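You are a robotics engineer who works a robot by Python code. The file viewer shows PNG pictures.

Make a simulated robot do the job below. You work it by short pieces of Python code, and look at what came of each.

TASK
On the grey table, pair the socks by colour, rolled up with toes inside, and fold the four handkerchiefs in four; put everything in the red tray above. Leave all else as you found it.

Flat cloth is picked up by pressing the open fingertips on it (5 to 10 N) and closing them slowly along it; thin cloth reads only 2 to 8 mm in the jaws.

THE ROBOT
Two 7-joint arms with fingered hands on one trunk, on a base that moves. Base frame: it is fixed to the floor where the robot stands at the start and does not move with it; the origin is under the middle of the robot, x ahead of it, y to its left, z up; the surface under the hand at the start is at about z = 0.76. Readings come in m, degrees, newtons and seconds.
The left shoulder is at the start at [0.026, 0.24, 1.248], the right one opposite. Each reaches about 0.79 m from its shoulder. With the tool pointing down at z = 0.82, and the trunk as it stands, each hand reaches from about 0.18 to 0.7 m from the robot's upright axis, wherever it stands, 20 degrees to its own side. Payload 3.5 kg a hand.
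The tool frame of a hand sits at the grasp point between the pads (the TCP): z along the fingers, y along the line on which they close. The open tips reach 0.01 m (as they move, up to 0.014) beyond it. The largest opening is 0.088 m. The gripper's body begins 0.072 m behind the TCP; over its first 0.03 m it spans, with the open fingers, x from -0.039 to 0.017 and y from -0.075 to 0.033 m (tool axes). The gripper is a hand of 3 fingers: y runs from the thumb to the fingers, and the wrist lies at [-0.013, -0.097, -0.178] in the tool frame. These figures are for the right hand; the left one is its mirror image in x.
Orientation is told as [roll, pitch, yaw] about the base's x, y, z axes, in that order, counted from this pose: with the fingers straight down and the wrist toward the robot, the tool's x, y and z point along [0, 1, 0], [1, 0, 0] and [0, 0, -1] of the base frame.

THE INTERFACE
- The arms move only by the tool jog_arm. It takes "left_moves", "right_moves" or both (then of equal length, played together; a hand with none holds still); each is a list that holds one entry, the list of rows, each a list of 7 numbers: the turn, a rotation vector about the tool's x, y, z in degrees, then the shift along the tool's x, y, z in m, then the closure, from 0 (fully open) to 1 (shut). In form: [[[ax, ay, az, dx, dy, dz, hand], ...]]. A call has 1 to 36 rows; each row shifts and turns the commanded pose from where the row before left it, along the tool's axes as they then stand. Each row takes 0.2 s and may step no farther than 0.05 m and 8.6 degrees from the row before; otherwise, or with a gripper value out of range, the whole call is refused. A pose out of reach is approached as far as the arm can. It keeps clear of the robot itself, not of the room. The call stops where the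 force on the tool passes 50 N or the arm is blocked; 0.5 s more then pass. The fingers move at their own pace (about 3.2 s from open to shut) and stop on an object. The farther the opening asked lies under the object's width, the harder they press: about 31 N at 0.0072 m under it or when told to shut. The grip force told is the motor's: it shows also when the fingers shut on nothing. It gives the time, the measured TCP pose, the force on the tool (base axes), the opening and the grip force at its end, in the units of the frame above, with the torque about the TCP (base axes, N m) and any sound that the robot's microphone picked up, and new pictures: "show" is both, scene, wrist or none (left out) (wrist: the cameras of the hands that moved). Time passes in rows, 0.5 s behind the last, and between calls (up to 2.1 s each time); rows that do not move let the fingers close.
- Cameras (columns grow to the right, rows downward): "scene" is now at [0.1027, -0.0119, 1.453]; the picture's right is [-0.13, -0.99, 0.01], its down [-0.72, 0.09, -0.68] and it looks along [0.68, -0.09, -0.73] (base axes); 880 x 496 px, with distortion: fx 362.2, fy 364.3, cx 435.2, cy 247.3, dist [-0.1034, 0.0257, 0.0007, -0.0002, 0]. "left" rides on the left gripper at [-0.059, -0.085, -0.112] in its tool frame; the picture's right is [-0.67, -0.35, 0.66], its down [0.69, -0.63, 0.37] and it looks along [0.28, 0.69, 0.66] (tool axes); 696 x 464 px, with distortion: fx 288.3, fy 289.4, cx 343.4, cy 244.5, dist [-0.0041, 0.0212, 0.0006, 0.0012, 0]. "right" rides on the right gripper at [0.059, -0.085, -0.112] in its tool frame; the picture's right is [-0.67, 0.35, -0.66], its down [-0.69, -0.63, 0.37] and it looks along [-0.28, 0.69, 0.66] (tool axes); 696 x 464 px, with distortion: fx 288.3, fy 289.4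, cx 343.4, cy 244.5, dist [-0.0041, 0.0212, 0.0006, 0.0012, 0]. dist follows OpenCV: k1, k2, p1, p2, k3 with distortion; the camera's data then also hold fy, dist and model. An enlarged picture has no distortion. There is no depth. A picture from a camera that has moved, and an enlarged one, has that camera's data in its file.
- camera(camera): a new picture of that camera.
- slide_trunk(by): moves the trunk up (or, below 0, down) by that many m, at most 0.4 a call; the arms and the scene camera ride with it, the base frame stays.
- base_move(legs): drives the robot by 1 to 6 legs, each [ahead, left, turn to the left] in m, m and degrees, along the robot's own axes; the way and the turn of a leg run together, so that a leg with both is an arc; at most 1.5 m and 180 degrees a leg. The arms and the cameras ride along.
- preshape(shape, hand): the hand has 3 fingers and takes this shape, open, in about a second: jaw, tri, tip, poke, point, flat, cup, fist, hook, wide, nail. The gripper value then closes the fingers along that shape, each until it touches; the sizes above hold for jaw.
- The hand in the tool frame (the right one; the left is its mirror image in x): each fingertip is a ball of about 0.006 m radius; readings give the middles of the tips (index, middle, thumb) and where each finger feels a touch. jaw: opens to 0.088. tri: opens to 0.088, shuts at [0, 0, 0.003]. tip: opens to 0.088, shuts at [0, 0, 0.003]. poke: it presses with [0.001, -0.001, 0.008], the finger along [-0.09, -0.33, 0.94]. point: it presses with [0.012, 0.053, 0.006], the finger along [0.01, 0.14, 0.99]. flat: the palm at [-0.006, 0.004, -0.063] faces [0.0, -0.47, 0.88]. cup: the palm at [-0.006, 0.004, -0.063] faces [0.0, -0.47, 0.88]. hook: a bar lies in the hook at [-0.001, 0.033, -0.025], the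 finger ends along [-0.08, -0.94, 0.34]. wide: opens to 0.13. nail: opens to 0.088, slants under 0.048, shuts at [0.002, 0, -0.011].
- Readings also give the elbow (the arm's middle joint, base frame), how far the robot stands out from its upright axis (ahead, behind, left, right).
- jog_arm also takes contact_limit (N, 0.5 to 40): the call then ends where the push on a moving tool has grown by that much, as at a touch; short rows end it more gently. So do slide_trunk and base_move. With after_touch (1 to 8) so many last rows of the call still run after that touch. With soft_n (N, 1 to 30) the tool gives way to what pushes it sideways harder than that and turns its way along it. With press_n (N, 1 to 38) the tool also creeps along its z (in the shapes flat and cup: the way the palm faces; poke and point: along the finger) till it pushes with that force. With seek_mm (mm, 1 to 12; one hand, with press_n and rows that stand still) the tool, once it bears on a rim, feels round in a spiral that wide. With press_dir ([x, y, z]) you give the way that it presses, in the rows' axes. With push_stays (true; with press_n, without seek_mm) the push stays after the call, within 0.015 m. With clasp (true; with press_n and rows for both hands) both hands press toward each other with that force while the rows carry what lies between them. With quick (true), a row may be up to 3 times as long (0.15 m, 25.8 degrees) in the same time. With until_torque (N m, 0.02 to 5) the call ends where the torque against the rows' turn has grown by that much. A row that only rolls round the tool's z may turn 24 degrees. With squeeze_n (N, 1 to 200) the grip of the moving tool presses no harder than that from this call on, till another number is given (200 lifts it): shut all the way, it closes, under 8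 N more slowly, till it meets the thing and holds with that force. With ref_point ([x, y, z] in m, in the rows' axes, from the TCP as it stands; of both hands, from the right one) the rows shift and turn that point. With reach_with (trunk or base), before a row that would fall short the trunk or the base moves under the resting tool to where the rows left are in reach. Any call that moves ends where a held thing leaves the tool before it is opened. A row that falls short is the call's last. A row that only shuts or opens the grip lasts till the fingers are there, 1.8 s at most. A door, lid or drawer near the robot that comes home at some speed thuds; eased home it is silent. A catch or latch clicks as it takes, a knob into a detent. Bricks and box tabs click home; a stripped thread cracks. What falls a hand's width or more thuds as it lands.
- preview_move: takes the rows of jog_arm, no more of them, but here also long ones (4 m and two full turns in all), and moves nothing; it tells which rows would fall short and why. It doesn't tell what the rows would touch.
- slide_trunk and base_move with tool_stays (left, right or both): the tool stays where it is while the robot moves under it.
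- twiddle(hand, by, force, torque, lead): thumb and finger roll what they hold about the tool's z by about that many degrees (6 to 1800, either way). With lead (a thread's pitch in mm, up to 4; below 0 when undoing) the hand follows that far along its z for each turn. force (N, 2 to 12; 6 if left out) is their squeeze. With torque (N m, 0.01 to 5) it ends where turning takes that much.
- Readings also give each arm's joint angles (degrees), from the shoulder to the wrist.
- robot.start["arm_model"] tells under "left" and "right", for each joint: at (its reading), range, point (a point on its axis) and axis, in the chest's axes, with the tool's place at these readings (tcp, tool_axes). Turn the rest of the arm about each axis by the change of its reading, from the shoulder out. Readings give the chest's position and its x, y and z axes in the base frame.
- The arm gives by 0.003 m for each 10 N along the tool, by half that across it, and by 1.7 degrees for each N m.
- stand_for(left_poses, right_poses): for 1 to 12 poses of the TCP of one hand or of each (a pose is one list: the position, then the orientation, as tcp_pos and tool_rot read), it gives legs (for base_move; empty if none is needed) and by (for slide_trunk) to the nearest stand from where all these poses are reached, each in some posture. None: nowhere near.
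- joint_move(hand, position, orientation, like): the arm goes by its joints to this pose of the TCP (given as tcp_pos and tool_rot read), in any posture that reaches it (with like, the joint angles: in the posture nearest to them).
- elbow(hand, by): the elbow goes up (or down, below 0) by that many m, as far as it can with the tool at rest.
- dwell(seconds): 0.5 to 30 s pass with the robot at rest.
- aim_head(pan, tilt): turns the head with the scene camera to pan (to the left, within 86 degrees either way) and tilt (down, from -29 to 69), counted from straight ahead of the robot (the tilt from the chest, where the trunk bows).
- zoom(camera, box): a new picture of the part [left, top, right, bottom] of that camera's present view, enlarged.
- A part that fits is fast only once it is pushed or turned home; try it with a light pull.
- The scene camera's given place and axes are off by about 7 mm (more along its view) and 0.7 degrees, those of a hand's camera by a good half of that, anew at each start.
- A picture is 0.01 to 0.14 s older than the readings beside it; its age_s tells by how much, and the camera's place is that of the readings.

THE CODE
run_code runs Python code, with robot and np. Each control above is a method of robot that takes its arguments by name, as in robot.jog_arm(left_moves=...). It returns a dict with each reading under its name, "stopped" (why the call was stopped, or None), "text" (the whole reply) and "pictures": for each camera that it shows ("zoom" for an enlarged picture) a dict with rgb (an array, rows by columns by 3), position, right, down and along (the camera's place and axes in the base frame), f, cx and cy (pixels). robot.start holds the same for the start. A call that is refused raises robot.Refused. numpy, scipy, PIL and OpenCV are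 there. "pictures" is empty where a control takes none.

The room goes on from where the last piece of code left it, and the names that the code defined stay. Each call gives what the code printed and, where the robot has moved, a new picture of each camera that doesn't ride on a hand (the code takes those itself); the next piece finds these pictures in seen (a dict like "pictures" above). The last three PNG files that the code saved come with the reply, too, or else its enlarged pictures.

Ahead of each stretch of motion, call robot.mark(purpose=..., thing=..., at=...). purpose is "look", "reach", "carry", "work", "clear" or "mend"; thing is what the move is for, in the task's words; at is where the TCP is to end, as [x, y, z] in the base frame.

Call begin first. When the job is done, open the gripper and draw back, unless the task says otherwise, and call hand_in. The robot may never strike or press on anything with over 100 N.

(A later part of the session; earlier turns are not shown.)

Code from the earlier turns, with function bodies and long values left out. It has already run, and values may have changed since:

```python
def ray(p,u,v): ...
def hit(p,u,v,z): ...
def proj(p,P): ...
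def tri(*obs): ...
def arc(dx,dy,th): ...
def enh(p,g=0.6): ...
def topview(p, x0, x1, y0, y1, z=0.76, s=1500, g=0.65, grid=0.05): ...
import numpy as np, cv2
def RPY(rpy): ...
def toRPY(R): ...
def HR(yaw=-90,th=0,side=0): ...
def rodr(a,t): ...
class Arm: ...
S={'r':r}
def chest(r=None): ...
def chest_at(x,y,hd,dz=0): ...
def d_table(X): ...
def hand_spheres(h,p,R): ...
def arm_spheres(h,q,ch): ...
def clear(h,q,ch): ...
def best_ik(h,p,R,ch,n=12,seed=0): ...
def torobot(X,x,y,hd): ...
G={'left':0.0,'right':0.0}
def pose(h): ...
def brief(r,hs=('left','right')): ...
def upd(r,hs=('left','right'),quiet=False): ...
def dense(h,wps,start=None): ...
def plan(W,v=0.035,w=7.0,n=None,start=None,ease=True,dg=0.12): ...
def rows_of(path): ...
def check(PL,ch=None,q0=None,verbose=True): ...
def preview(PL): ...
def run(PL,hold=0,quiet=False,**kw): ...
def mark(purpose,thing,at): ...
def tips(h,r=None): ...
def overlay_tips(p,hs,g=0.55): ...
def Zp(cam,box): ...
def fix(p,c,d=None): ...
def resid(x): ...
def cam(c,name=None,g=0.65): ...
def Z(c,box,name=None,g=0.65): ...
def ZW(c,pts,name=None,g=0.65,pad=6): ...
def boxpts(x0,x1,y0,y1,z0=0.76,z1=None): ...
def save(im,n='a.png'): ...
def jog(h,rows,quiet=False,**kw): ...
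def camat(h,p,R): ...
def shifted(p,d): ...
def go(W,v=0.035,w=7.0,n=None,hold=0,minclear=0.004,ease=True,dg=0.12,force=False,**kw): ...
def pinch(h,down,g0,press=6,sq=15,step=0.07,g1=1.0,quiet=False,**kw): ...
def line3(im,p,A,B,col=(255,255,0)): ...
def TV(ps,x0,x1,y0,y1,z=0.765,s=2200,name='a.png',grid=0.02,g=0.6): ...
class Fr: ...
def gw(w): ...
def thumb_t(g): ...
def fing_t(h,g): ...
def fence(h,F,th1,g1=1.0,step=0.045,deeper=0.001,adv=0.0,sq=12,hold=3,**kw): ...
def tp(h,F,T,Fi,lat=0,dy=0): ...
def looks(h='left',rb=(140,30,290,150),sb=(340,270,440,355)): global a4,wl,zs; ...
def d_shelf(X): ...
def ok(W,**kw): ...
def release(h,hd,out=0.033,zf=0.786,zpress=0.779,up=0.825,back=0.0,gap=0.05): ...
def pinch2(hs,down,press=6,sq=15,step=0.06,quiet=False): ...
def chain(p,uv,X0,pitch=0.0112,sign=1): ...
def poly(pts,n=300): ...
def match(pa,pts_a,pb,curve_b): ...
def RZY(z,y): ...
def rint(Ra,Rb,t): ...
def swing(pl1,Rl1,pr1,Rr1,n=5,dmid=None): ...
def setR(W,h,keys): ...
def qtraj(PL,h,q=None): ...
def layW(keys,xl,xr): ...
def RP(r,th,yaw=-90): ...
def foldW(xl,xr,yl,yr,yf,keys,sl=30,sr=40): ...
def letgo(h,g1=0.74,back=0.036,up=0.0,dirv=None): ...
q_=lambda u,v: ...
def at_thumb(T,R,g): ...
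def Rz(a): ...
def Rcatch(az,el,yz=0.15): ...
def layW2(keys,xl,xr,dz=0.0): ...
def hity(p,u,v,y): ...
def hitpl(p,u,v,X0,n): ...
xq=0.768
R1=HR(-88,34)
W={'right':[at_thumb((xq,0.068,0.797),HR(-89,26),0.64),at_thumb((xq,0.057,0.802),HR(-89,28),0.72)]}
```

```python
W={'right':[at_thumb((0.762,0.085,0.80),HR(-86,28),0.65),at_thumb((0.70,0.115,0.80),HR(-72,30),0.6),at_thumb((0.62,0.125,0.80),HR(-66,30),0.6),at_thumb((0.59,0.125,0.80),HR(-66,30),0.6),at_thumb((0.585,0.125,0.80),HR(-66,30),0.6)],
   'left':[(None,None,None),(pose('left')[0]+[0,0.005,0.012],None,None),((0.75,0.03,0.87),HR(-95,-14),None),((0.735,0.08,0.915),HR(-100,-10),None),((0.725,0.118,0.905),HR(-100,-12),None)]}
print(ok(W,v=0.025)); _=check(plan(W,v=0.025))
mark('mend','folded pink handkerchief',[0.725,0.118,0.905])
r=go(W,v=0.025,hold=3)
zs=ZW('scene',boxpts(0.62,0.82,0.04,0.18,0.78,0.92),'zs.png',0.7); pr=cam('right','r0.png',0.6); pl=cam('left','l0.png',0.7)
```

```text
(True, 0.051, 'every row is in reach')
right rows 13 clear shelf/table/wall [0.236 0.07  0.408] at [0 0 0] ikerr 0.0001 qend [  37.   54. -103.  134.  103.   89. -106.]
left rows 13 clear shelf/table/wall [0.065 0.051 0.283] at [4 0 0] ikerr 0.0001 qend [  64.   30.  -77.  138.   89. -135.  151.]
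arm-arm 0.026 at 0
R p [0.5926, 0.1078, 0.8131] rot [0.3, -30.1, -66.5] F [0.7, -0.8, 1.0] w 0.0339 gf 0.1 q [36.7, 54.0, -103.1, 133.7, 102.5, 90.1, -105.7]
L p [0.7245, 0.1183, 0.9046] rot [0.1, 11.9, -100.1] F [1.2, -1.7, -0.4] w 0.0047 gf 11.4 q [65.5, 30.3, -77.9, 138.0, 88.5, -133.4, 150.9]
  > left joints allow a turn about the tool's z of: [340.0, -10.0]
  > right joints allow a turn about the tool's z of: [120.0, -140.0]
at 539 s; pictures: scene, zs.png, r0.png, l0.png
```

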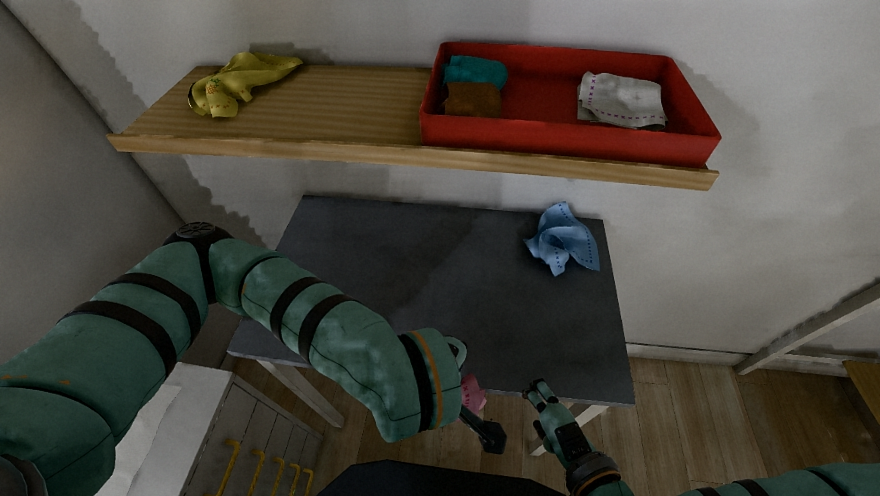

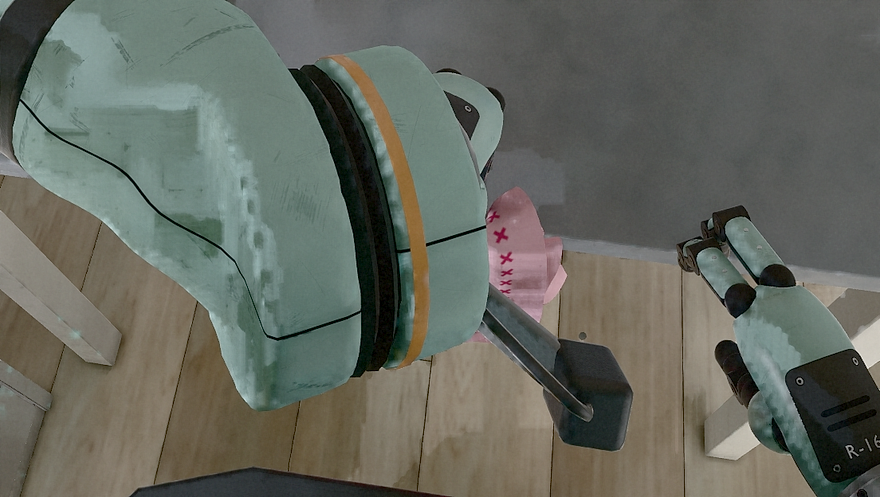

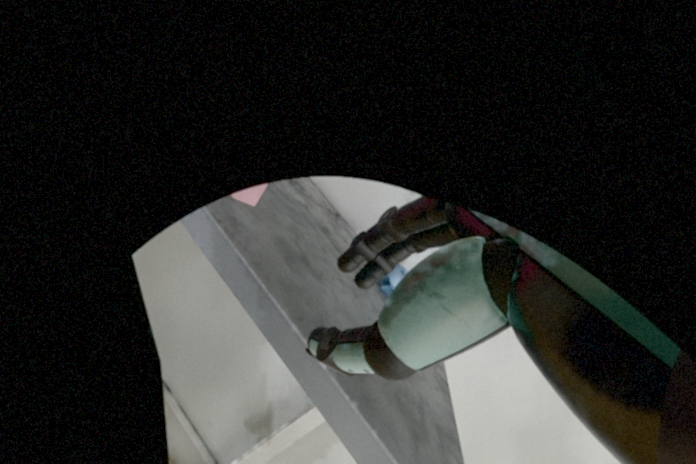

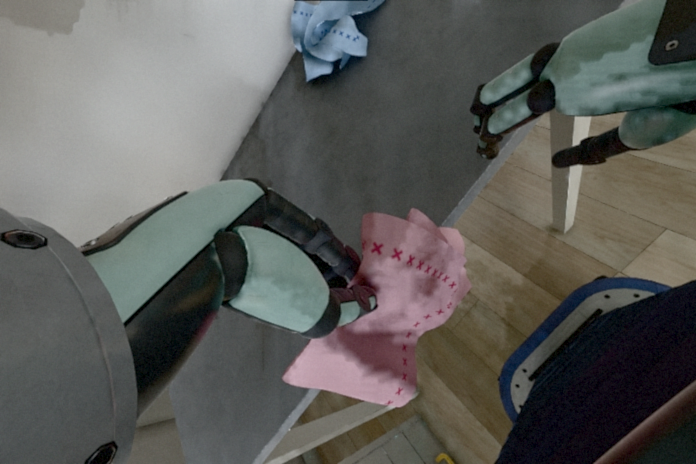

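```python
import inspect
print(pose('left'), pose('right'), G)
print(S['r']['text'][:3000])
ps=cam('scene','s.png'); pl=cam('left','l.png'); pr=cam('right','r.png')
```

```text
(array([0.7245, 0.1183, 0.9046]), array([[ 0.9844, -0.1716,  0.0379],
       [-0.1757, -0.9633,  0.2027],
       [ 0.0017, -0.2062, -0.9785]])) (array([0.5926, 0.1078, 0.8131]), array([[ 0.916 ,  0.345 ,  0.2048],
       [ 0.4012, -0.7934, -0.4578],
       [ 0.0045,  0.5015, -0.8651]])) {'left': 1.0, 'right': 0.6}
clock: 538.7
left_tcp_pos: [0.7245, 0.1183, 0.9046]
left_tool_rot: [0.1, 11.9, -100.1]
left_contact_force: [1.2, -1.7, -0.4]
left_mean force: [1.14, -1.46, -0.75]
left_torque: [0.18, 0.07, -0.05]
left_gripper_width: 0.0047
left_grip_force: 11.4
left_shape: jaw
left_fingertips: [[-0.0051, 0.0067, 0.003], [0.0083, 0.007, 0.0035], [-0.0011, -0.0049, 0.0016]]
left_joint angles: [65.5, 30.3, -77.9, 138.0, 88.5, -133.4, 150.9]
left_elbow: [1.013, 0.069, 1.068]
right_tcp_pos: [0.5926, 0.1078, 0.8131]
right_tool_rot: [0.3, -30.1, -66.5]
right_contact_force: [0.7, -0.8, 1.0]
right_mean force: [0.7, -0.85, 1.01]
right_torque: [0.06, 0.17, -0.12]
right_gripper_width: 0.0339
right_grip_force: 0.1
right_shape: jaw
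right_fingertips: [[0.0051, 0.0229, 0.0043], [-0.0094, 0.0227, 0.0029], [-0.0013, -0.0237, 0.0021]]
right_joint angles: [36.7, 54.0, -103.1, 133.7, 102.5, 90.1, -105.7]
right_elbow: [0.249, 0.206, 1.021]
left joints allow a turn about the tool's z of: [340.0, -10.0]
right joints allow a turn about the tool's z of: [120.0, -140.0]
trunk travel left (down, up): [-0.265, 0.19]
robot x, y, heading: [0.6997, 0.3914, -89.9]
stands out: [0.4, 0.26, 0.38, 0.52]
chest position: [0.7003, 0.3894, 1.189]
chest axes: [[0.0006, -0.9952, -0.0983], [1.0, 0.0006, 0.0006], [-0.0006, -0.0983, 0.9952]]
head pan, tilt: [8.1, 46.0]
at 539 s; pictures: s.png, l.png, r.png
```

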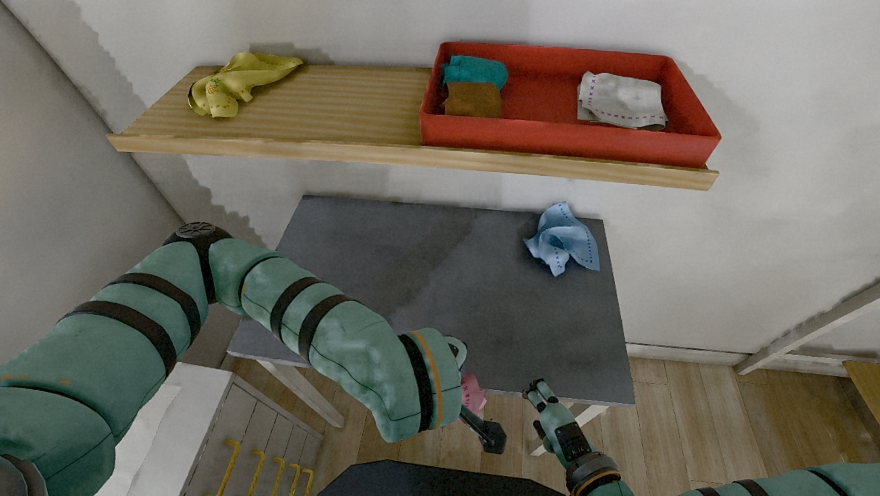

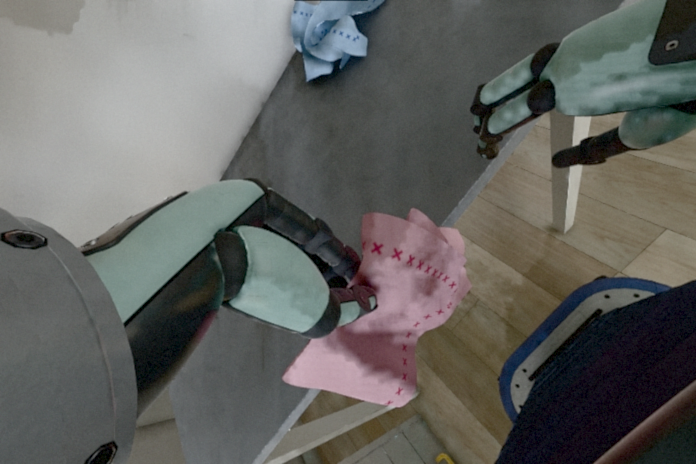

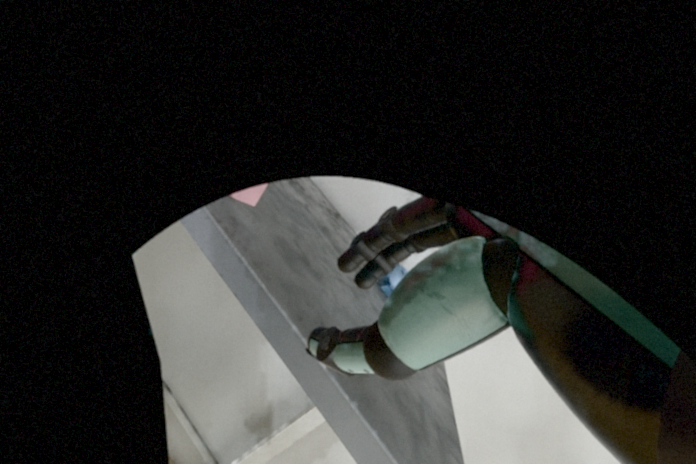

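```python
import types
names=[k for k,v in globals().items() if isinstance(v,types.FunctionType) and not k.startswith('_')]
zl=Z('left',[250,170,520,430],'a.png')
zs=Z('scene',[420,340,560,460],'b.png')
print(zl['position'])
```

```text
[0.6814 0.1864 1.0324]
at 539 s; pictures: a.png, b.png
```

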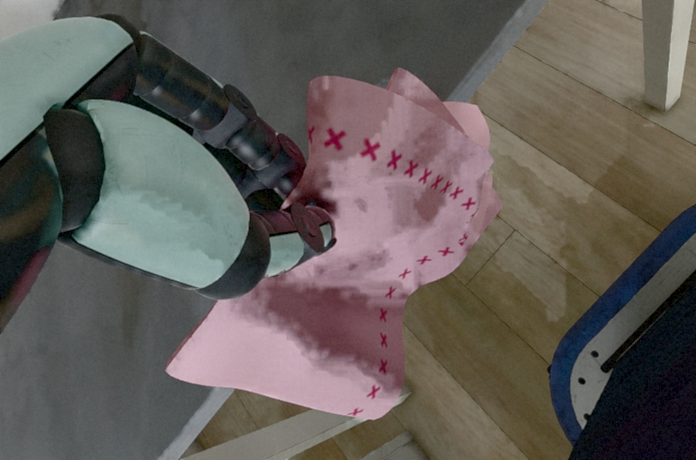

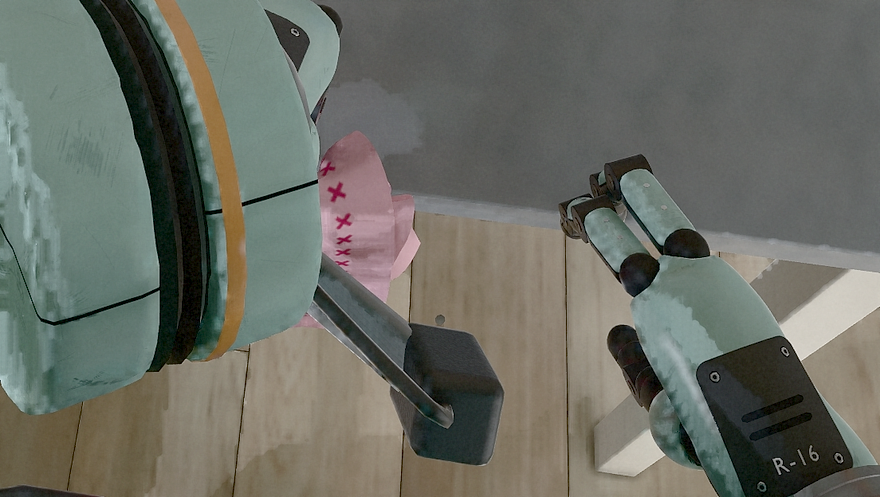

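```python
for uv in [(497,462),(520,405),(550,355),(590,322),(640,300),(670,290)]:
    print(uv,[hit(pl,*uv,z).round(3)[:2].tolist() for z in (0.95,0.87,0.82,0.7,0.5)])
print(pr['position'])
for uv in [(135,258),(200,205),(310,176),(420,195),(520,230),(620,300),(690,370),(160,380)]:
    o,d=ray(pr,*uv); print(uv,d.round(2))
```

```text
(497, 462) [[0.713, 0.196], [0.743, 0.204], [0.762, 0.21], [0.808, 0.223], [0.884, 0.245]]
(520, 405) [[0.7, 0.192], [0.717, 0.196], [0.728, 0.2], [0.755, 0.207], [0.799, 0.219]]
(550, 355) [[0.687, 0.189], [0.692, 0.192], [0.695, 0.193], [0.703, 0.197], [0.715, 0.204]]
(590, 322) [[0.676, 0.19], [0.671, 0.193], [0.668, 0.195], [0.66, 0.201], [0.647, 0.209]]
(640, 300) [[0.667, 0.193], [0.654, 0.199], [0.645, 0.203], [0.625, 0.212], [0.59, 0.227]]
(670, 290) [[0.663, 0.194], [0.645, 0.202], [0.634, 0.207], [0.608, 0.219], [0.563, 0.239]]
[0.5953 0.2471 0.8648]
(135, 258) [ 0.43 -0.64 -0.64]
(200, 205) [ 0.47 -0.76 -0.45]
(310, 176) [ 0.36 -0.92 -0.16]
(420, 195) [ 0.08 -0.99  0.07]
(520, 230) [-0.19 -0.96  0.22]
(620, 300) [-0.45 -0.86  0.25]
(690, 370) [-0.59 -0.78  0.23]
(160, 380) [ 0.12 -0.62 -0.78]
at 539 s; pictures: none, as the robot has not moved
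```

```python
for z in (0.91,0.90,0.89,0.88):
    print(z,hit(zl,166,372,z).round(3),hit(zl,313,78,z).round(3))
print(tri((zl,313,78),(zs,358,131)))
print(tri((zl,398,68),(zs,413,196)))
print(tri((zl,480,106),(zs,419,243)))
x=0.7245
W={'left':[((x,0.118,0.845),HR(-98,-12),None),((x,0.095,0.825),HR(-96,-14),None),((x,0.04,0.808),HR(-94,-18),None),((x,-0.02,0.792),HR(-94,-24),None)]}
print(ok(W,v=0.018)); check(plan(W,v=0.018))
```

```text
0.91 [0.79  0.116 0.91 ] [0.691 0.095 0.91 ]
0.9 [0.799 0.11  0.9  ] [0.692 0.088 0.9  ]
0.89 [0.807 0.104 0.89 ] [0.692 0.08  0.89 ]
0.88 [0.816 0.099 0.88 ] [0.693 0.073 0.88 ]
(array([0.6927, 0.0995, 0.9145]), [0.0022, 0.0022])
(array([0.6754, 0.1192, 0.9152]), [0.0002, 0.0002])
(array([0.6649, 0.1067, 0.8213]), [0.0005, 0.0005])
(True, 0.066, 'every row is in reach')
left rows 14 clear shelf/table/wall [0.074 0.066 0.284] at [14 14 14] ikerr 0.0001 qend [ 58.  27. -71.  95.  75. -97. 104.]
arm-arm 0.069 at 8
at 539 s; pictures: scene
```

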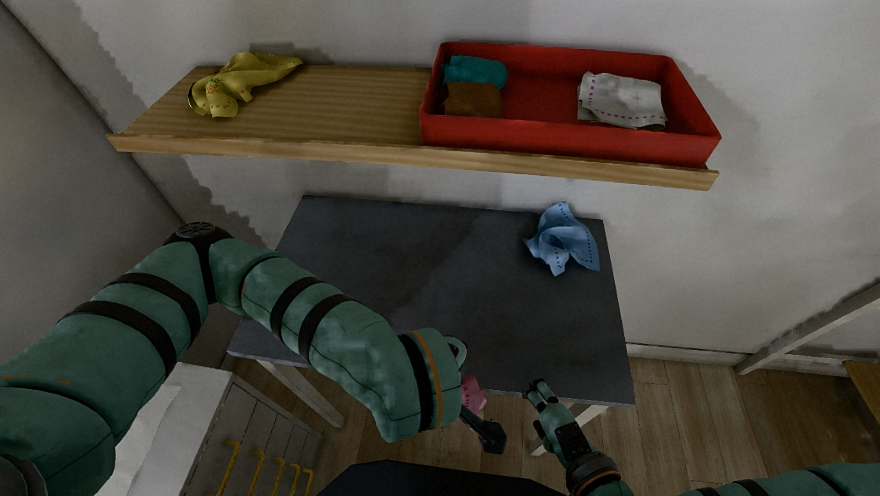

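```python
x=0.7245
W={'left':[((x,0.118,0.845),HR(-100,-12),None),((x,0.095,0.825),HR(-100,-14),None),((x,0.04,0.808),HR(-100,-18),None),((x,-0.02,0.792),HR(-100,-24),None)],
   'right':[((0.593,0.109,0.80),HR(-68,30),None),((0.593,0.111,0.79),HR(-70,30),None),((0.60,0.114,0.78),HR(-73,30),None),((0.615,0.117,0.772),HR(-76,30),None)]}
print(ok(W,v=0.018))
mark('carry','pink handkerchief',(x,-0.02,0.792))
r=go(W,v=0.018,hold=1)
zl=ZW('left',boxpts(0.64,0.82,-0.04,0.12),'a.png'); zs=ZW('scene',boxpts(0.62,0.84,-0.05,0.13),'b.png'); pr=cam('right','c.png')
```

```text
(True, 0.066, 'every row is in reach')
L p [0.725, -0.0197, 0.7921] rot [-0.2, 24.0, -100.2] F [1.1, -1.9, -2.4] w 0.0047 gf 12.4 q [58.8, 28.1, -71.5, 95.3, 75.2, -95.4, 96.8]
R p [0.6143, 0.1168, 0.7724] rot [0.0, -29.9, -75.6] F [0.8, 0.1, 0.4] w 0.0339 gf 0.1 q [27.7, 42.3, -98.4, 123.6, 96.6, 100.2, -111.4]
  > left joints allow a turn about the tool's z of: [120.0, -90.0]
  > right joints allow a turn about the tool's z of: [130.0, -140.0]
at 542 s; pictures: scene, a.png, b.png, c.png
```

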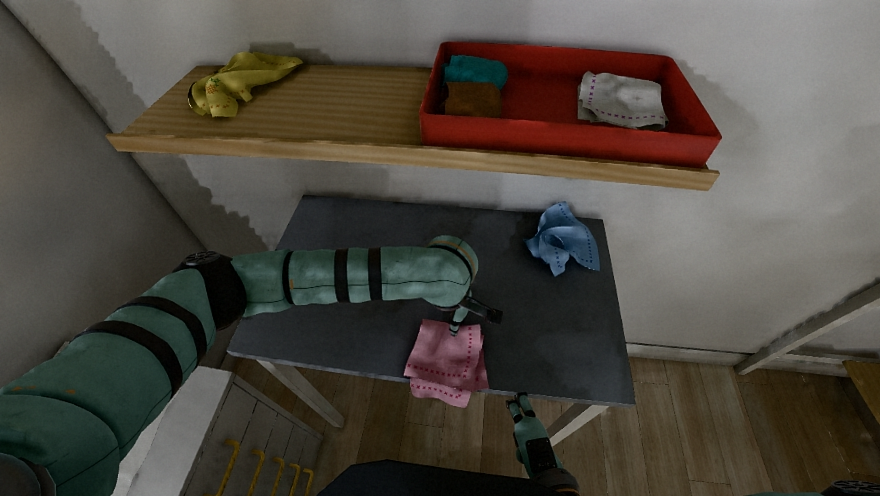

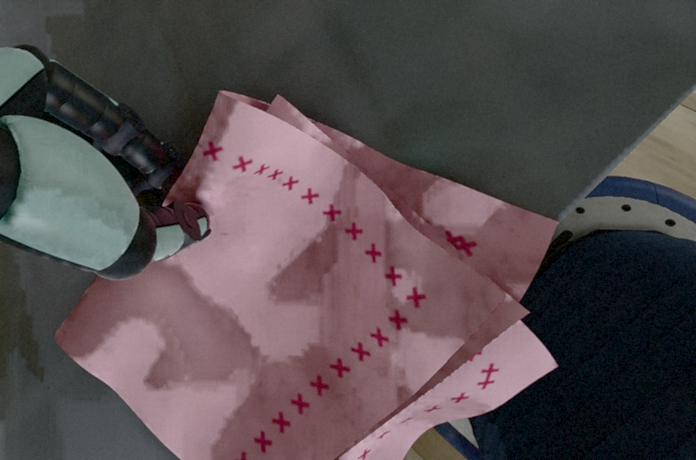

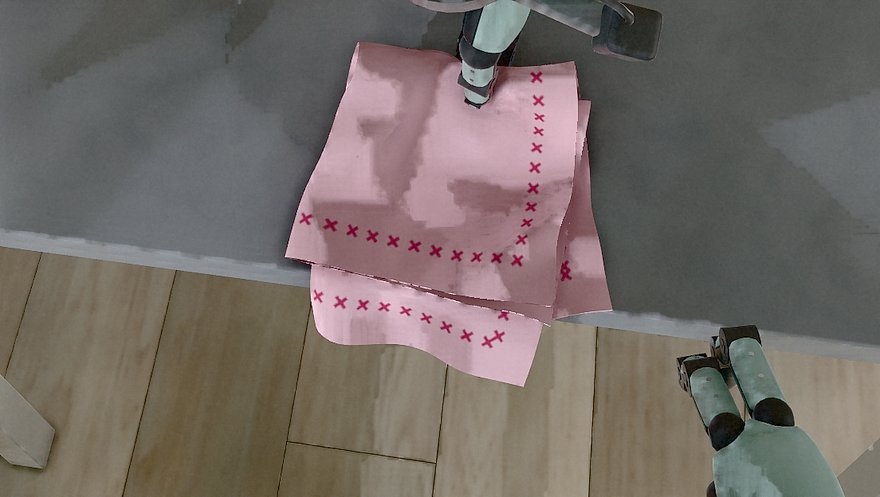

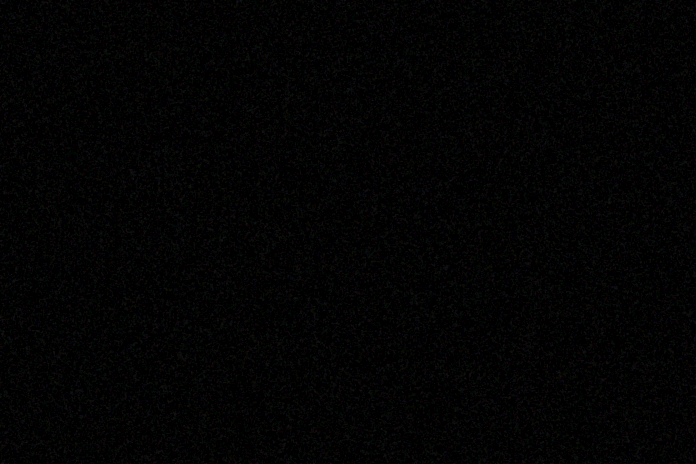

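```python
save(enh(robot.start['pictures']['scene']),'a.png')
for nm,a,b in [('c3',(557,367),(524,386)),('c4',(556,222),(611,310)),('c2',(529,314),(551,326)),('c3st',(487,377),(493,339)),('c1st',(416,297),(517,260)),('spineR',(220,92),(575,62)),('spineL',(56,338),(359,42))]:
    print(nm,tri((zl,*a),(zs,*b)))
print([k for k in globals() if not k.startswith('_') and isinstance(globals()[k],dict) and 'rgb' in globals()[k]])
import os; print(sorted(os.listdir('.'))[:80])
```

```text
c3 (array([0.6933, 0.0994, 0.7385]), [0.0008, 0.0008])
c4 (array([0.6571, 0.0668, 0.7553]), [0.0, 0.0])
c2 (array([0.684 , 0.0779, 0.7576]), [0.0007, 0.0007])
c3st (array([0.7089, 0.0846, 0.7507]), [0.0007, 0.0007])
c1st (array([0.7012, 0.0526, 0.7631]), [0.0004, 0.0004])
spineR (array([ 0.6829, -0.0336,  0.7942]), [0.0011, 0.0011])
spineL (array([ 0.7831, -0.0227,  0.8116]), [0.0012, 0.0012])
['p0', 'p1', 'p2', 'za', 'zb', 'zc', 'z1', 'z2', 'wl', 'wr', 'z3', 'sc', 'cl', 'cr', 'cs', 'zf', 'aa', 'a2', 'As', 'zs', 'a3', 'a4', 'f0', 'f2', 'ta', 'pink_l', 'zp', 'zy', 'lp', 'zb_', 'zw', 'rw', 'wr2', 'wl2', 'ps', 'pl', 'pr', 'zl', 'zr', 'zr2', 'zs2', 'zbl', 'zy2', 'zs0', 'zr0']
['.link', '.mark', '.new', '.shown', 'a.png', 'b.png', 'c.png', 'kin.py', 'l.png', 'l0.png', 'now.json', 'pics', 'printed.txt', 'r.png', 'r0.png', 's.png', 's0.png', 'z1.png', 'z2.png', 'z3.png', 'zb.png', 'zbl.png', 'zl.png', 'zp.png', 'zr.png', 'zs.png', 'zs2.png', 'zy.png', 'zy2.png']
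at 542 s; pictures: a.png
```

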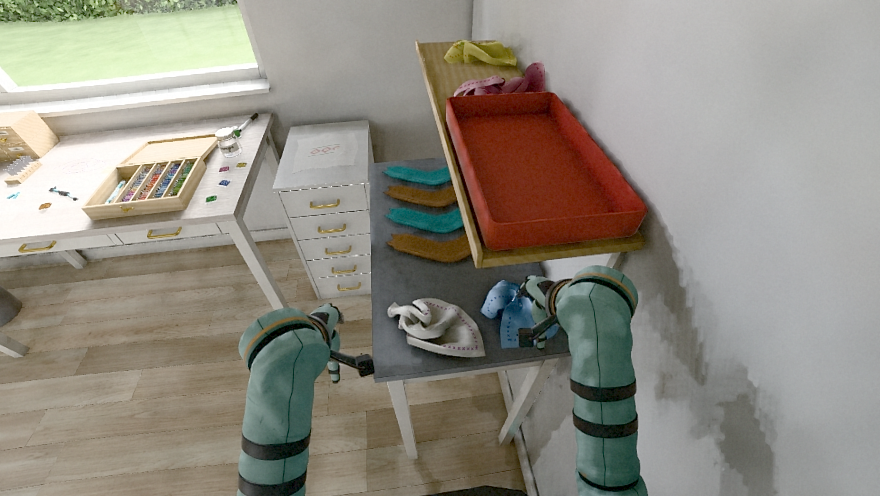

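```python
zt=Z('scene',[300,380,660,496],'a.png',0.45)
ps=cam('scene')
for uv in [(318,494),(345,468),(400,461),(480,468),(530,480),(560,493)]:
    print(uv,[hit(ps,*uv,z).round(3)[:2].tolist() for z in (1.1,1.0,0.9,0.85,0.8,0.7,0.6)])
print(ps['position'])
pl=cam('left','b.png',0.45)
```

```text
(318, 494) [[0.797, 0.265], [0.827, 0.264], [0.857, 0.263], [0.873, 0.262], [0.888, 0.262], [0.918, 0.261], [0.948, 0.26]]
(345, 468) [[0.783, 0.246], [0.808, 0.239], [0.833, 0.231], [0.846, 0.227], [0.859, 0.223], [0.884, 0.216], [0.909, 0.208]]
(400, 461) [[0.745, 0.236], [0.758, 0.225], [0.77, 0.214], [0.776, 0.208], [0.782, 0.202], [0.794, 0.191], [0.806, 0.18]]
(480, 468) [[0.689, 0.233], [0.682, 0.221], [0.674, 0.209], [0.671, 0.202], [0.667, 0.196], [0.659, 0.184], [0.652, 0.172]]
(530, 480) [[0.655, 0.236], [0.635, 0.225], [0.616, 0.215], [0.606, 0.209], [0.596, 0.204], [0.576, 0.193], [0.556, 0.182]]
(560, 493) [[0.635, 0.242], [0.608, 0.233], [0.581, 0.224], [0.568, 0.22], [0.554, 0.215], [0.527, 0.206], [0.501, 0.197]]
[0.711  0.2677 1.3848]
at 542 s; pictures: a.png, b.png
```

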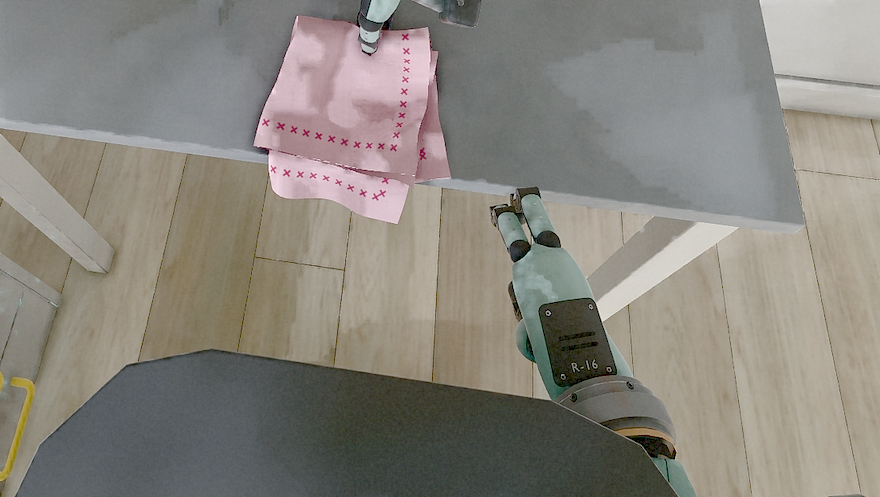

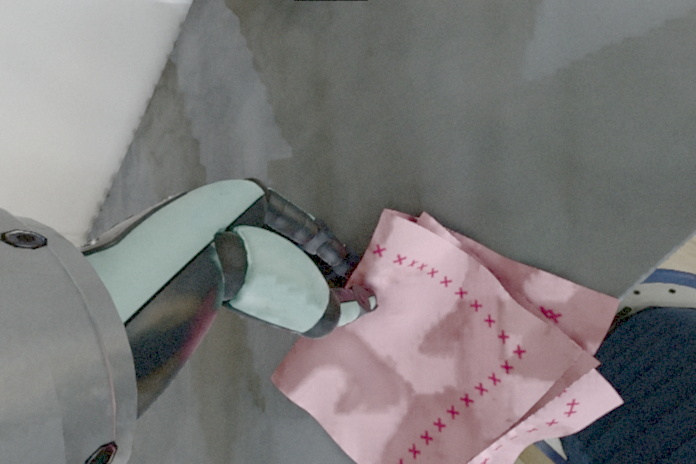

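```python
mark('reach','pink handkerchief corner',(0.475,0.195,0.772))
r=robot.base_move(legs=[[-0.078,-0.14,0]],tool_stays='left'); upd(r)
print(r['text'][:400]); print(r.get('robot x, y, heading'), r.get('chest position'))
zl=ZW('left',boxpts(0.64,0.82,-0.04,0.12),'a.png'); zs=ZW('scene',boxpts(0.62,0.84,-0.05,0.13),'b.png')
```

```text
L p [0.7297, -0.0198, 0.792] rot [-0.2, 23.9, -99.9] F [0.9, -2.0, -0.6] w 0.0047 gf 12.0 q [55.6, 43.5, -64.2, 87.5, 79.3, -82.6, 69.1]
R p [0.4783, 0.1935, 0.7727] rot [-0.1, -29.9, -75.3] F [0.9, -1.0, 0.7] w 0.0339 gf 0.0 q [27.7, 42.2, -98.4, 123.6, 96.6, 100.2, -111.6]
clock: 546.1
left_tcp_pos: [0.7297, -0.0198, 0.792]
left_tool_rot: [-0.2, 23.9, -99.9]
left_contact_force: [0.9, -2.0, -0.6]
left_torque: [0.23, 0.03, -0.01]
left_gripper_width: 0.0047
left_grip_force: 12.0
left_shape: jaw
left_fingertips: [[-0.0051, 0.0067, 0.003], [0.0083, 0.007, 0.0035], [-0.0011, -0.0049, 0.0016]]
left_joint angles: [55.6, 43.5, -64.2, 87.5, 79.3, -82.6, 69.1]
left_elbow: [0.9
[0.5616, 0.4697, -89.8] [0.563, 0.4662, 1.1888]
at 546 s; pictures: scene, a.png, b.png
```

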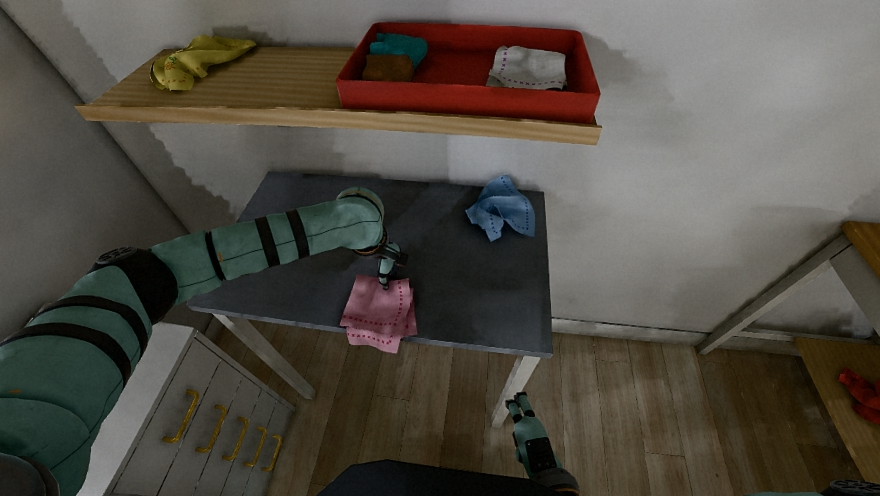

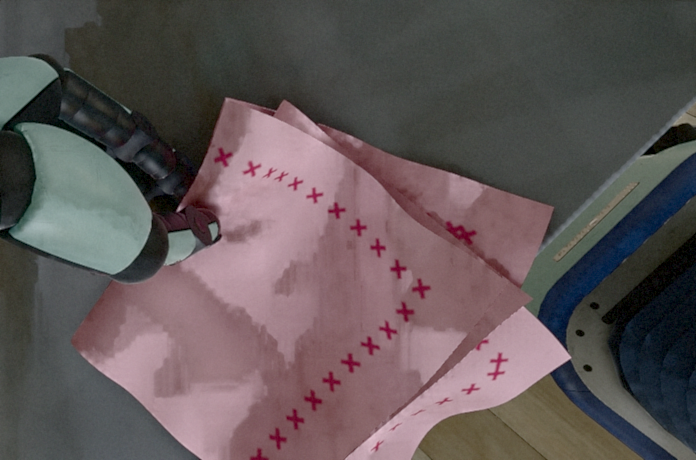

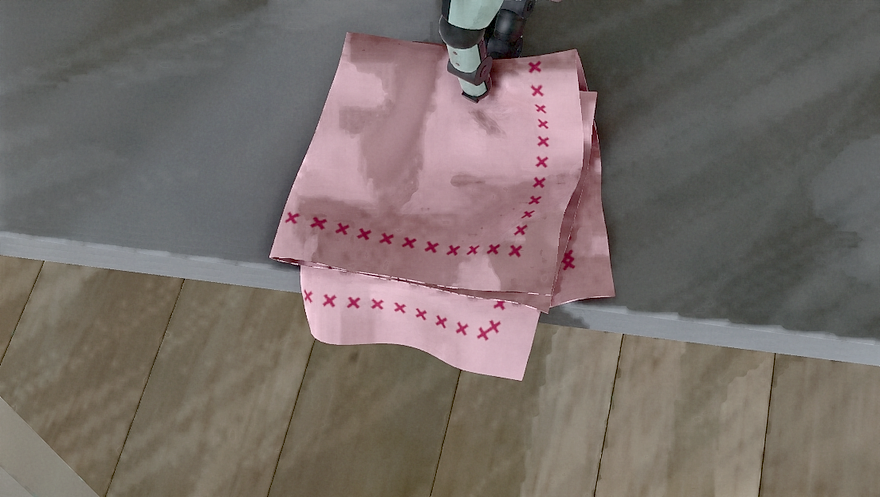

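```python
M={}
for nm,a,b in [('c3',(571,358),(522,380)),('c4',(553,207),(614,296)),('c2',(532,301),(550,312)),('c3st',(497,366),(489,331)),('c1st',(421,289),(516,251))]:
    M[nm],e=tri((zl,*a),(zs,*b)); print(nm,M[nm].round(4),e)
print('c4 on table',hit(zl,553,207,0.762),hit(zs,614,296,0.762))
print('edge',hit(zs,620,314,0.76),hit(zs,860,339,0.76),hit(zs,20,235,0.76),hit(zl,600,190,0.76))
ps=cam('scene'); print('table corner',hit(ps,552,352,0.76),hit(ps,545,193,0.76))
F=Fr((0.697,0.093,0),-54)
w0=tp('right',F,(-0.028,0.738),(0.012,0.772))
print(w0[0],toRPY(w0[1]),w0[2])
W={'right':[((0.58,0.155,0.772),HR(-66,33),0.55),w0],'left':[((0.7297,-0.023,0.792),None,None),((0.7297,-0.027,0.791),None,None)]}
print(ok(W,v=0.03)); _=check(plan(W,v=0.03))
```

```text
c3 [0.6929 0.0972 0.7415] [0.0002, 0.0002]
c4 [0.6582 0.0612 0.7569] [0.001, 0.001]
c2 [0.6845 0.0735 0.7595] [0.0003, 0.0003]
c3st [0.7092 0.082  0.752 ] [0.0003, 0.0003]
c1st [0.7033 0.0495 0.7632] [0.0003, 0.0003]
c4 on table [0.658  0.0597 0.762 ] [0.6584 0.0639 0.762 ]
edge [0.6548 0.0706 0.76  ] [0.5542 0.0683 0.76  ] [0.9213 0.0692 0.76  ] [0.6465 0.0654 0.76  ]
table corner [0.4109 0.066  0.76  ] [ 0.4049 -0.3524  0.76  ]
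[0.6914 0.1008 0.7572] [  0.     -40.9102 -54.    ] 0.5402572529468188
(True, 0.055, 'every row is in reach')
right rows 10 clear shelf/table/wall [0.314 0.055 0.467] at [10 10 10] ikerr 0.0000 qend [ 46.  13. -98.  86. 110.  71. -92.]
left rows 10 clear shelf/table/wall [0.069 0.065 0.276] at [8 8 9] ikerr 0.0000 qend [ 56.  42. -64.  85.  80. -82.  67.]
arm-arm 0.113 at 10
at 546 s; pictures: scene
```

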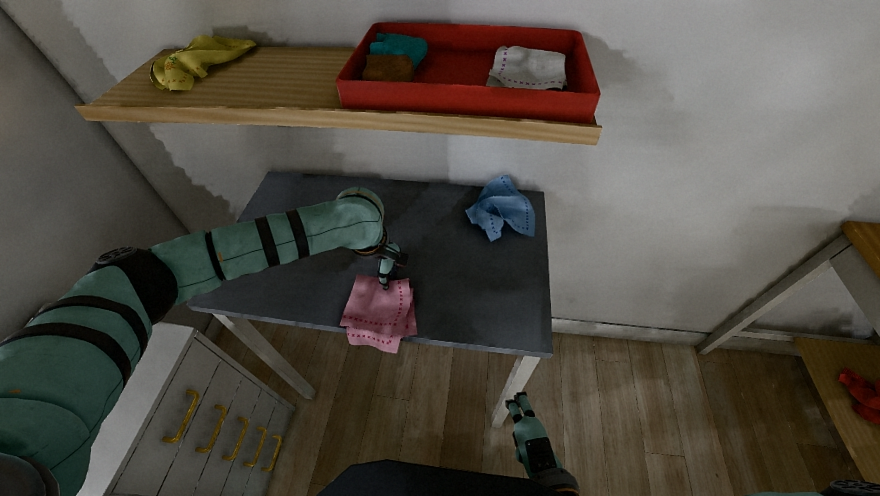

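```python
F=Fr((0.693,0.091,0),-54)
w0=tp('right',F,(-0.032,0.738),(0.008,0.773))
W={'right':[((0.58,0.155,0.772),HR(-66,33),0.55),w0],'left':[((0.7297,-0.023,0.792),None,None),((0.7297,-0.027,0.791),None,None)]}
mark('reach','pink handkerchief corner',w0[0])
r=go(W,v=0.03,hold=1)
print(tips('right').round(4))
zr=ZW('right',boxpts(0.64,0.76,0.04,0.12,0.735,0.78),'a.png'); zl=ZW('left',boxpts(0.64,0.76,0.03,0.12),'b.png')
```

```text
R p [0.684, 0.1014, 0.7572] rot [0.3, -41.5, -54.2] F [0.7, 0.5, 1.3] w 0.0404 gf 0.0 q [44.6, 14.4, -97.4, 88.0, 108.6, 71.4, -91.7]
L p [0.7293, -0.0266, 0.7914] rot [-0.2, 23.9, -100.0] F [1.0, -0.6, -2.0] w 0.0047 gf 11.8 q [56.1, 42.7, -64.0, 85.7, 79.6, -82.4, 68.0]
  > left joints allow a turn about the tool's z of: [90.0, -100.0]
  > right joints allow a turn about the tool's z of: [70.0, -150.0]
[[0.7004 0.0865 0.7709]
 [0.6896 0.078  0.7727]
 [0.673  0.1167 0.7385]]
at 549 s; pictures: scene, a.png, b.png
```

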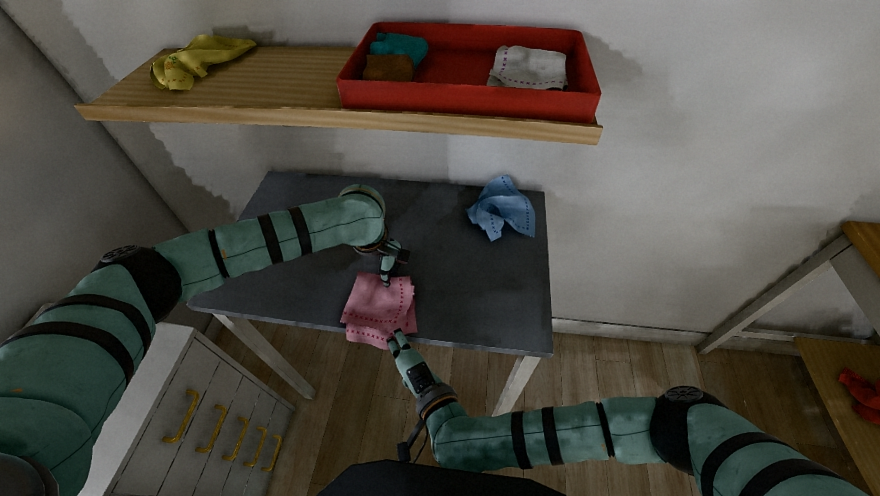

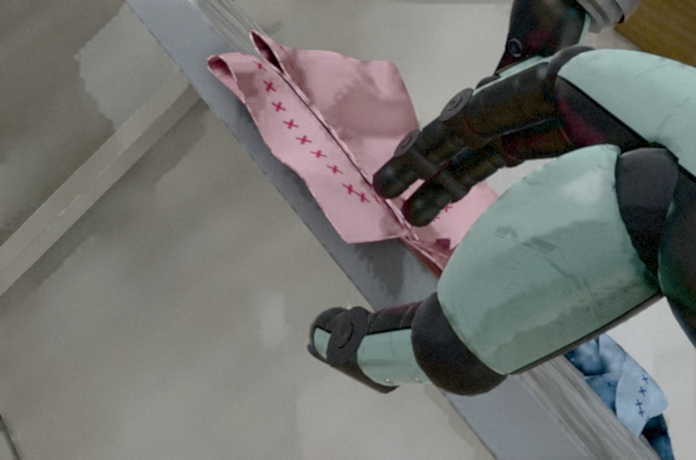

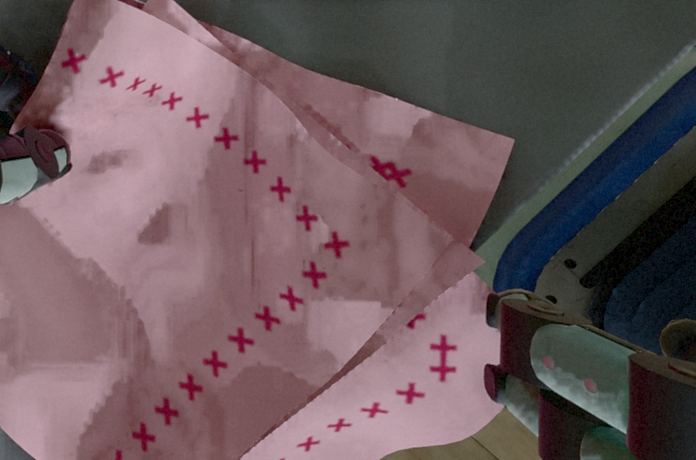

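```python
st,e=tri((zl,442,358),(zr,356,193)); print('stitch',st.round(4),e)
s2,e=tri((zl,410,393),(zr,335,169)); print('s2',s2.round(4),e)
c2,e=tri((zl,486,262),(zr,425,243)); print('c2',c2.round(4),e)
for z in (0.745,0.75,0.755): print(hit(zr,345,242,z).round(4))
match(zr,[(345,242)],zl,[(470,270),(500,310),(540,370)])
print(proj(zr,tips('right')).round(), proj(zl,tips('right')).round())
print(hit(zl,240,455,0.765),hit(zl,486,262,0.765))
```

```text
stitch [0.7092 0.0755 0.7609] [0.0007, 0.0007]
s2 [0.7211 0.0763 0.761 ] [0.0004, 0.0004]
c2 [0.6826 0.0659 0.7665] [0.0029, 0.0029]
[0.6995 0.0702 0.745 ]
[0.6932 0.0934 0.75  ]
[0.6869 0.1165 0.755 ]
(345, 242) [513. 329.] [0.6953 0.0854 0.7483] 0.0
[[383. 185.]
 [413. 207.]
 [333. 325.]] [[540. 390.]
 [539. 325.]
 [718. 357.]]
[0.7636 0.061  0.765 ] [0.6855 0.0669 0.765 ]
at 549 s; pictures: none, as the robot has not moved
```

```python
F=Fr((0.694,0.091,0),-54)
K=[((-0.012,0.737),(0.024,0.775)),((0.003,0.739),(0.034,0.777)),((0.008,0.752),(0.033,0.779)),((0.010,0.764),(0.026,0.779)),((0.0118,0.7685),(0.022,0.7757))]
W={'right':[tp('right',F,a,b,lat=0.001) for a,b in K]}
W['right'][-1]=(W['right'][-1][0],W['right'][-1][1],1.0)
print([(round(-toRPY(w[1])[1]),round(w[2],2)) for w in W['right']], ok(W,v=0.008,w=4,dg=0.06,ease=False))
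mark('reach','pink handkerchief corner',W['right'][-1][0])
r=go(W,v=0.008,w=4,dg=0.06,ease=False,hold=3,squeeze_n=15)
zr=ZW('right',boxpts(0.66,0.76,0.04,0.11,0.745,0.79),'a.png'); zl=ZW('left',boxpts(0.64,0.76,0.03,0.12),'b.png')
```

```text
[(47, 0.54), (51, 0.58), (48, 0.72), (47, 0.89), (47, 1.0)] (True, 0.04, 'every row is in reach')
R p [0.7048, 0.0792, 0.7736] rot [-0.6, -46.7, -53.6] F [-0.1, -0.7, 1.0] w 0.0 gf 15.3 q [46.3, 11.0, -96.5, 82.5, 104.5, 70.8, -87.8]
  > right joints allow a turn about the tool's z of: [70.0, -140.0]
at 553 s; pictures: scene, a.png, b.png
```

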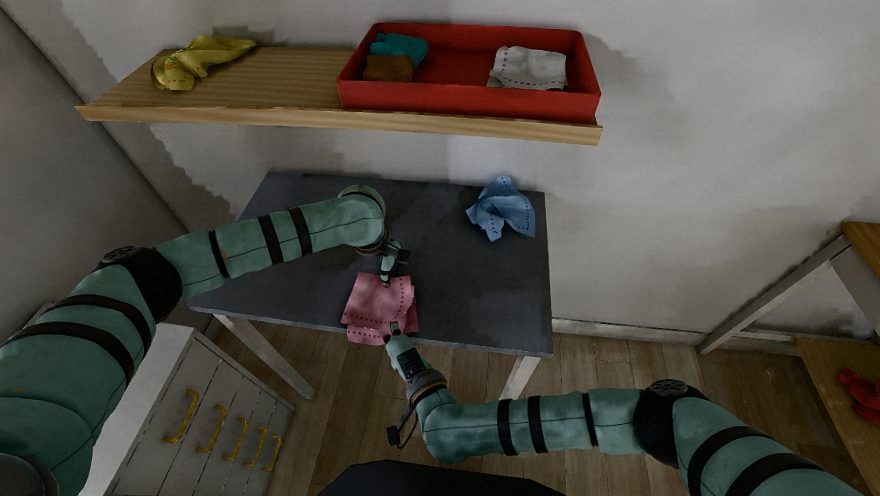

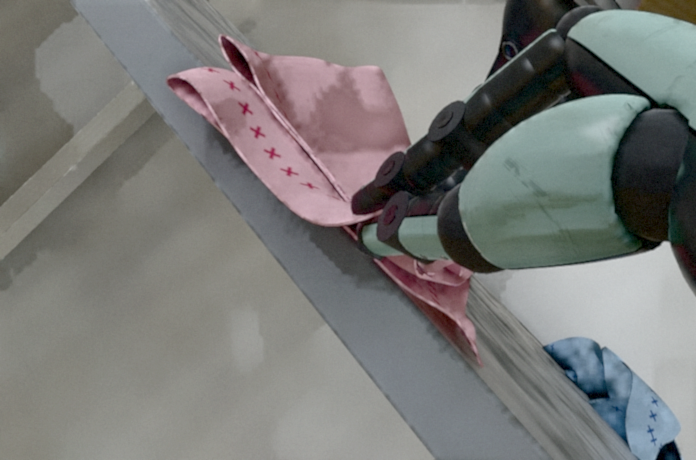

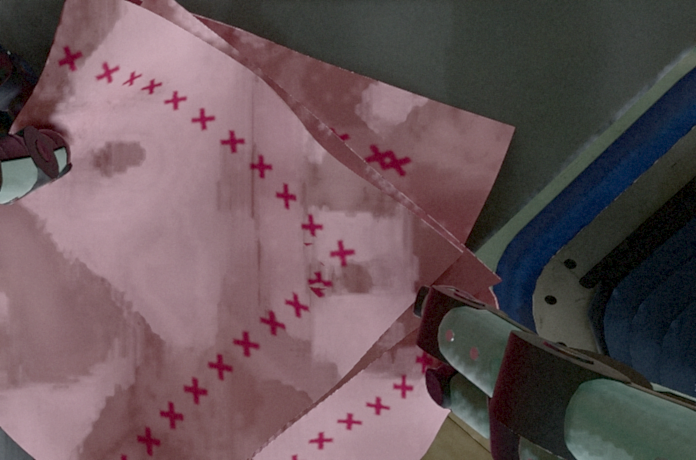

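```python
def RcL(az,el,yz=0.15):
    a=np.radians(az); z=np.array([np.cos(a)*np.cos(np.radians(el)),np.sin(a)*np.cos(np.radians(el)),np.sin(np.radians(el))])
    return RZY(z,[-np.sin(a),np.cos(a),yz])
pL,RL=pose('left'); pR,RR=pose('right')
Rw=RcL(195,-25)
W={'left':[(pL+[0,-0.002,0.001],RL,0.72),(pL+[0.002,-0.018,0.025],RL,0.62),((0.78,-0.035,0.85),rint(RL,Rw,0.25),0.55),((0.82,0.0,0.88),rint(RL,Rw,0.55),0.5),((0.79,0.04,0.90),rint(RL,Rw,0.85),0.5),((0.73,0.06,0.90),Rw,0.5)],
   'right':[(None,None,None),(None,None,None),((0.703,0.078,0.785),HR(-55,45),None),((0.675,0.06,0.88),HR(-62,36),None),((0.59,0.04,1.01),HR(-78,24),None),((0.50,0.03,1.08),HR(-92,18),None)]}
print(ok(W,v=0.035,dg=0.08)); PL=plan(W,v=0.035,dg=0.08); _=check(PL)
print(qtraj(PL,'left')[::4].round()); print(qtraj(PL,'right')[::4].round())
```

```text
(True, 0.041, 'every row is in reach')
left rows 21 clear shelf/table/wall [0.041 0.065 0.26 ] at [6 0 6] ikerr 0.0002 qend [ -4.  46. -20. 121.  54. -19.  62.]
right rows 21 clear shelf/table/wall [0.132 0.051 0.384] at [20  0 21] ikerr 0.0002 qend [  78.   43.  -59.  134.  156.  145. -147.]
arm-arm 0.090 at 0
[[ 56.  42. -64.  85.  79. -82.  67.]
 [ 56.  42. -64.  85.  80. -82.  67.]
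 [ 49.  56. -54.  95.  83. -69.  62.]
 [ 26.  72. -39. 107.  86. -37.  51.]
 [  8.  70. -28. 116.  73. -17.  56.]
 [ -3.  48. -20. 121.  56. -19.  62.]]
[[  46.   11.  -97.   82.  104.   71.  -87.]
 [  46.   11.  -97.   82.  104.   71.  -87.]
 [  47.   12.  -95.   85.  108.   71.  -91.]
 [  54.   19.  -85.  109.  130.   88. -119.]
 [  67.   27.  -71.  126.  143.  121. -139.]
 [  78.   41.  -60.  134.  155.  143. -146.]]
at 553 s; pictures: scene
```

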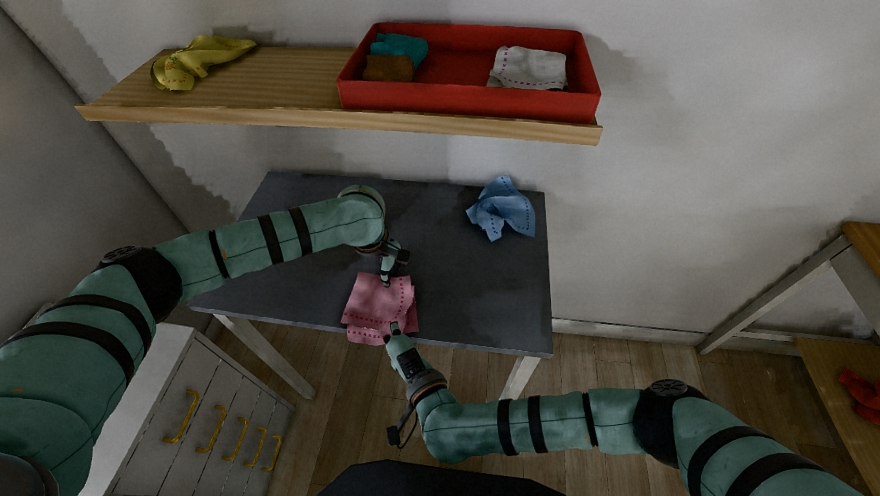

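```python
mark('mend','pink handkerchief',(0.50,0.03,1.08))
r=go(W,v=0.035,dg=0.08,hold=4)
zs=ZW('scene',boxpts(0.36,0.66,-0.05,0.12,0.74,1.09),'a.png'); zl=cam('left','b.png'); zr=cam('right','c.png')
```

```text
L p [0.7297, 0.0595, 0.8997] rot [-65.0, -7.1, -78.2] F [-0.6, -0.1, -1.3] w 0.0432 gf 0.1 q [-4.2, 45.9, -19.3, 121.6, 54.2, -19.4, 61.8]
R p [0.4985, 0.03, 1.0797] rot [0.3, -18.1, -92.2] F [0.6, 0.5, 0.0] w 0.0 gf 15.5 q [79.2, 43.4, -59.2, 134.7, 157.4, 143.9, -144.8]
  > left joints allow a turn about the tool's z of: [310.0, -80.0]
  > right joints allow a turn about the tool's z of: [30.0, -20.0]
at 561 s; pictures: scene, a.png, b.png, c.png
```

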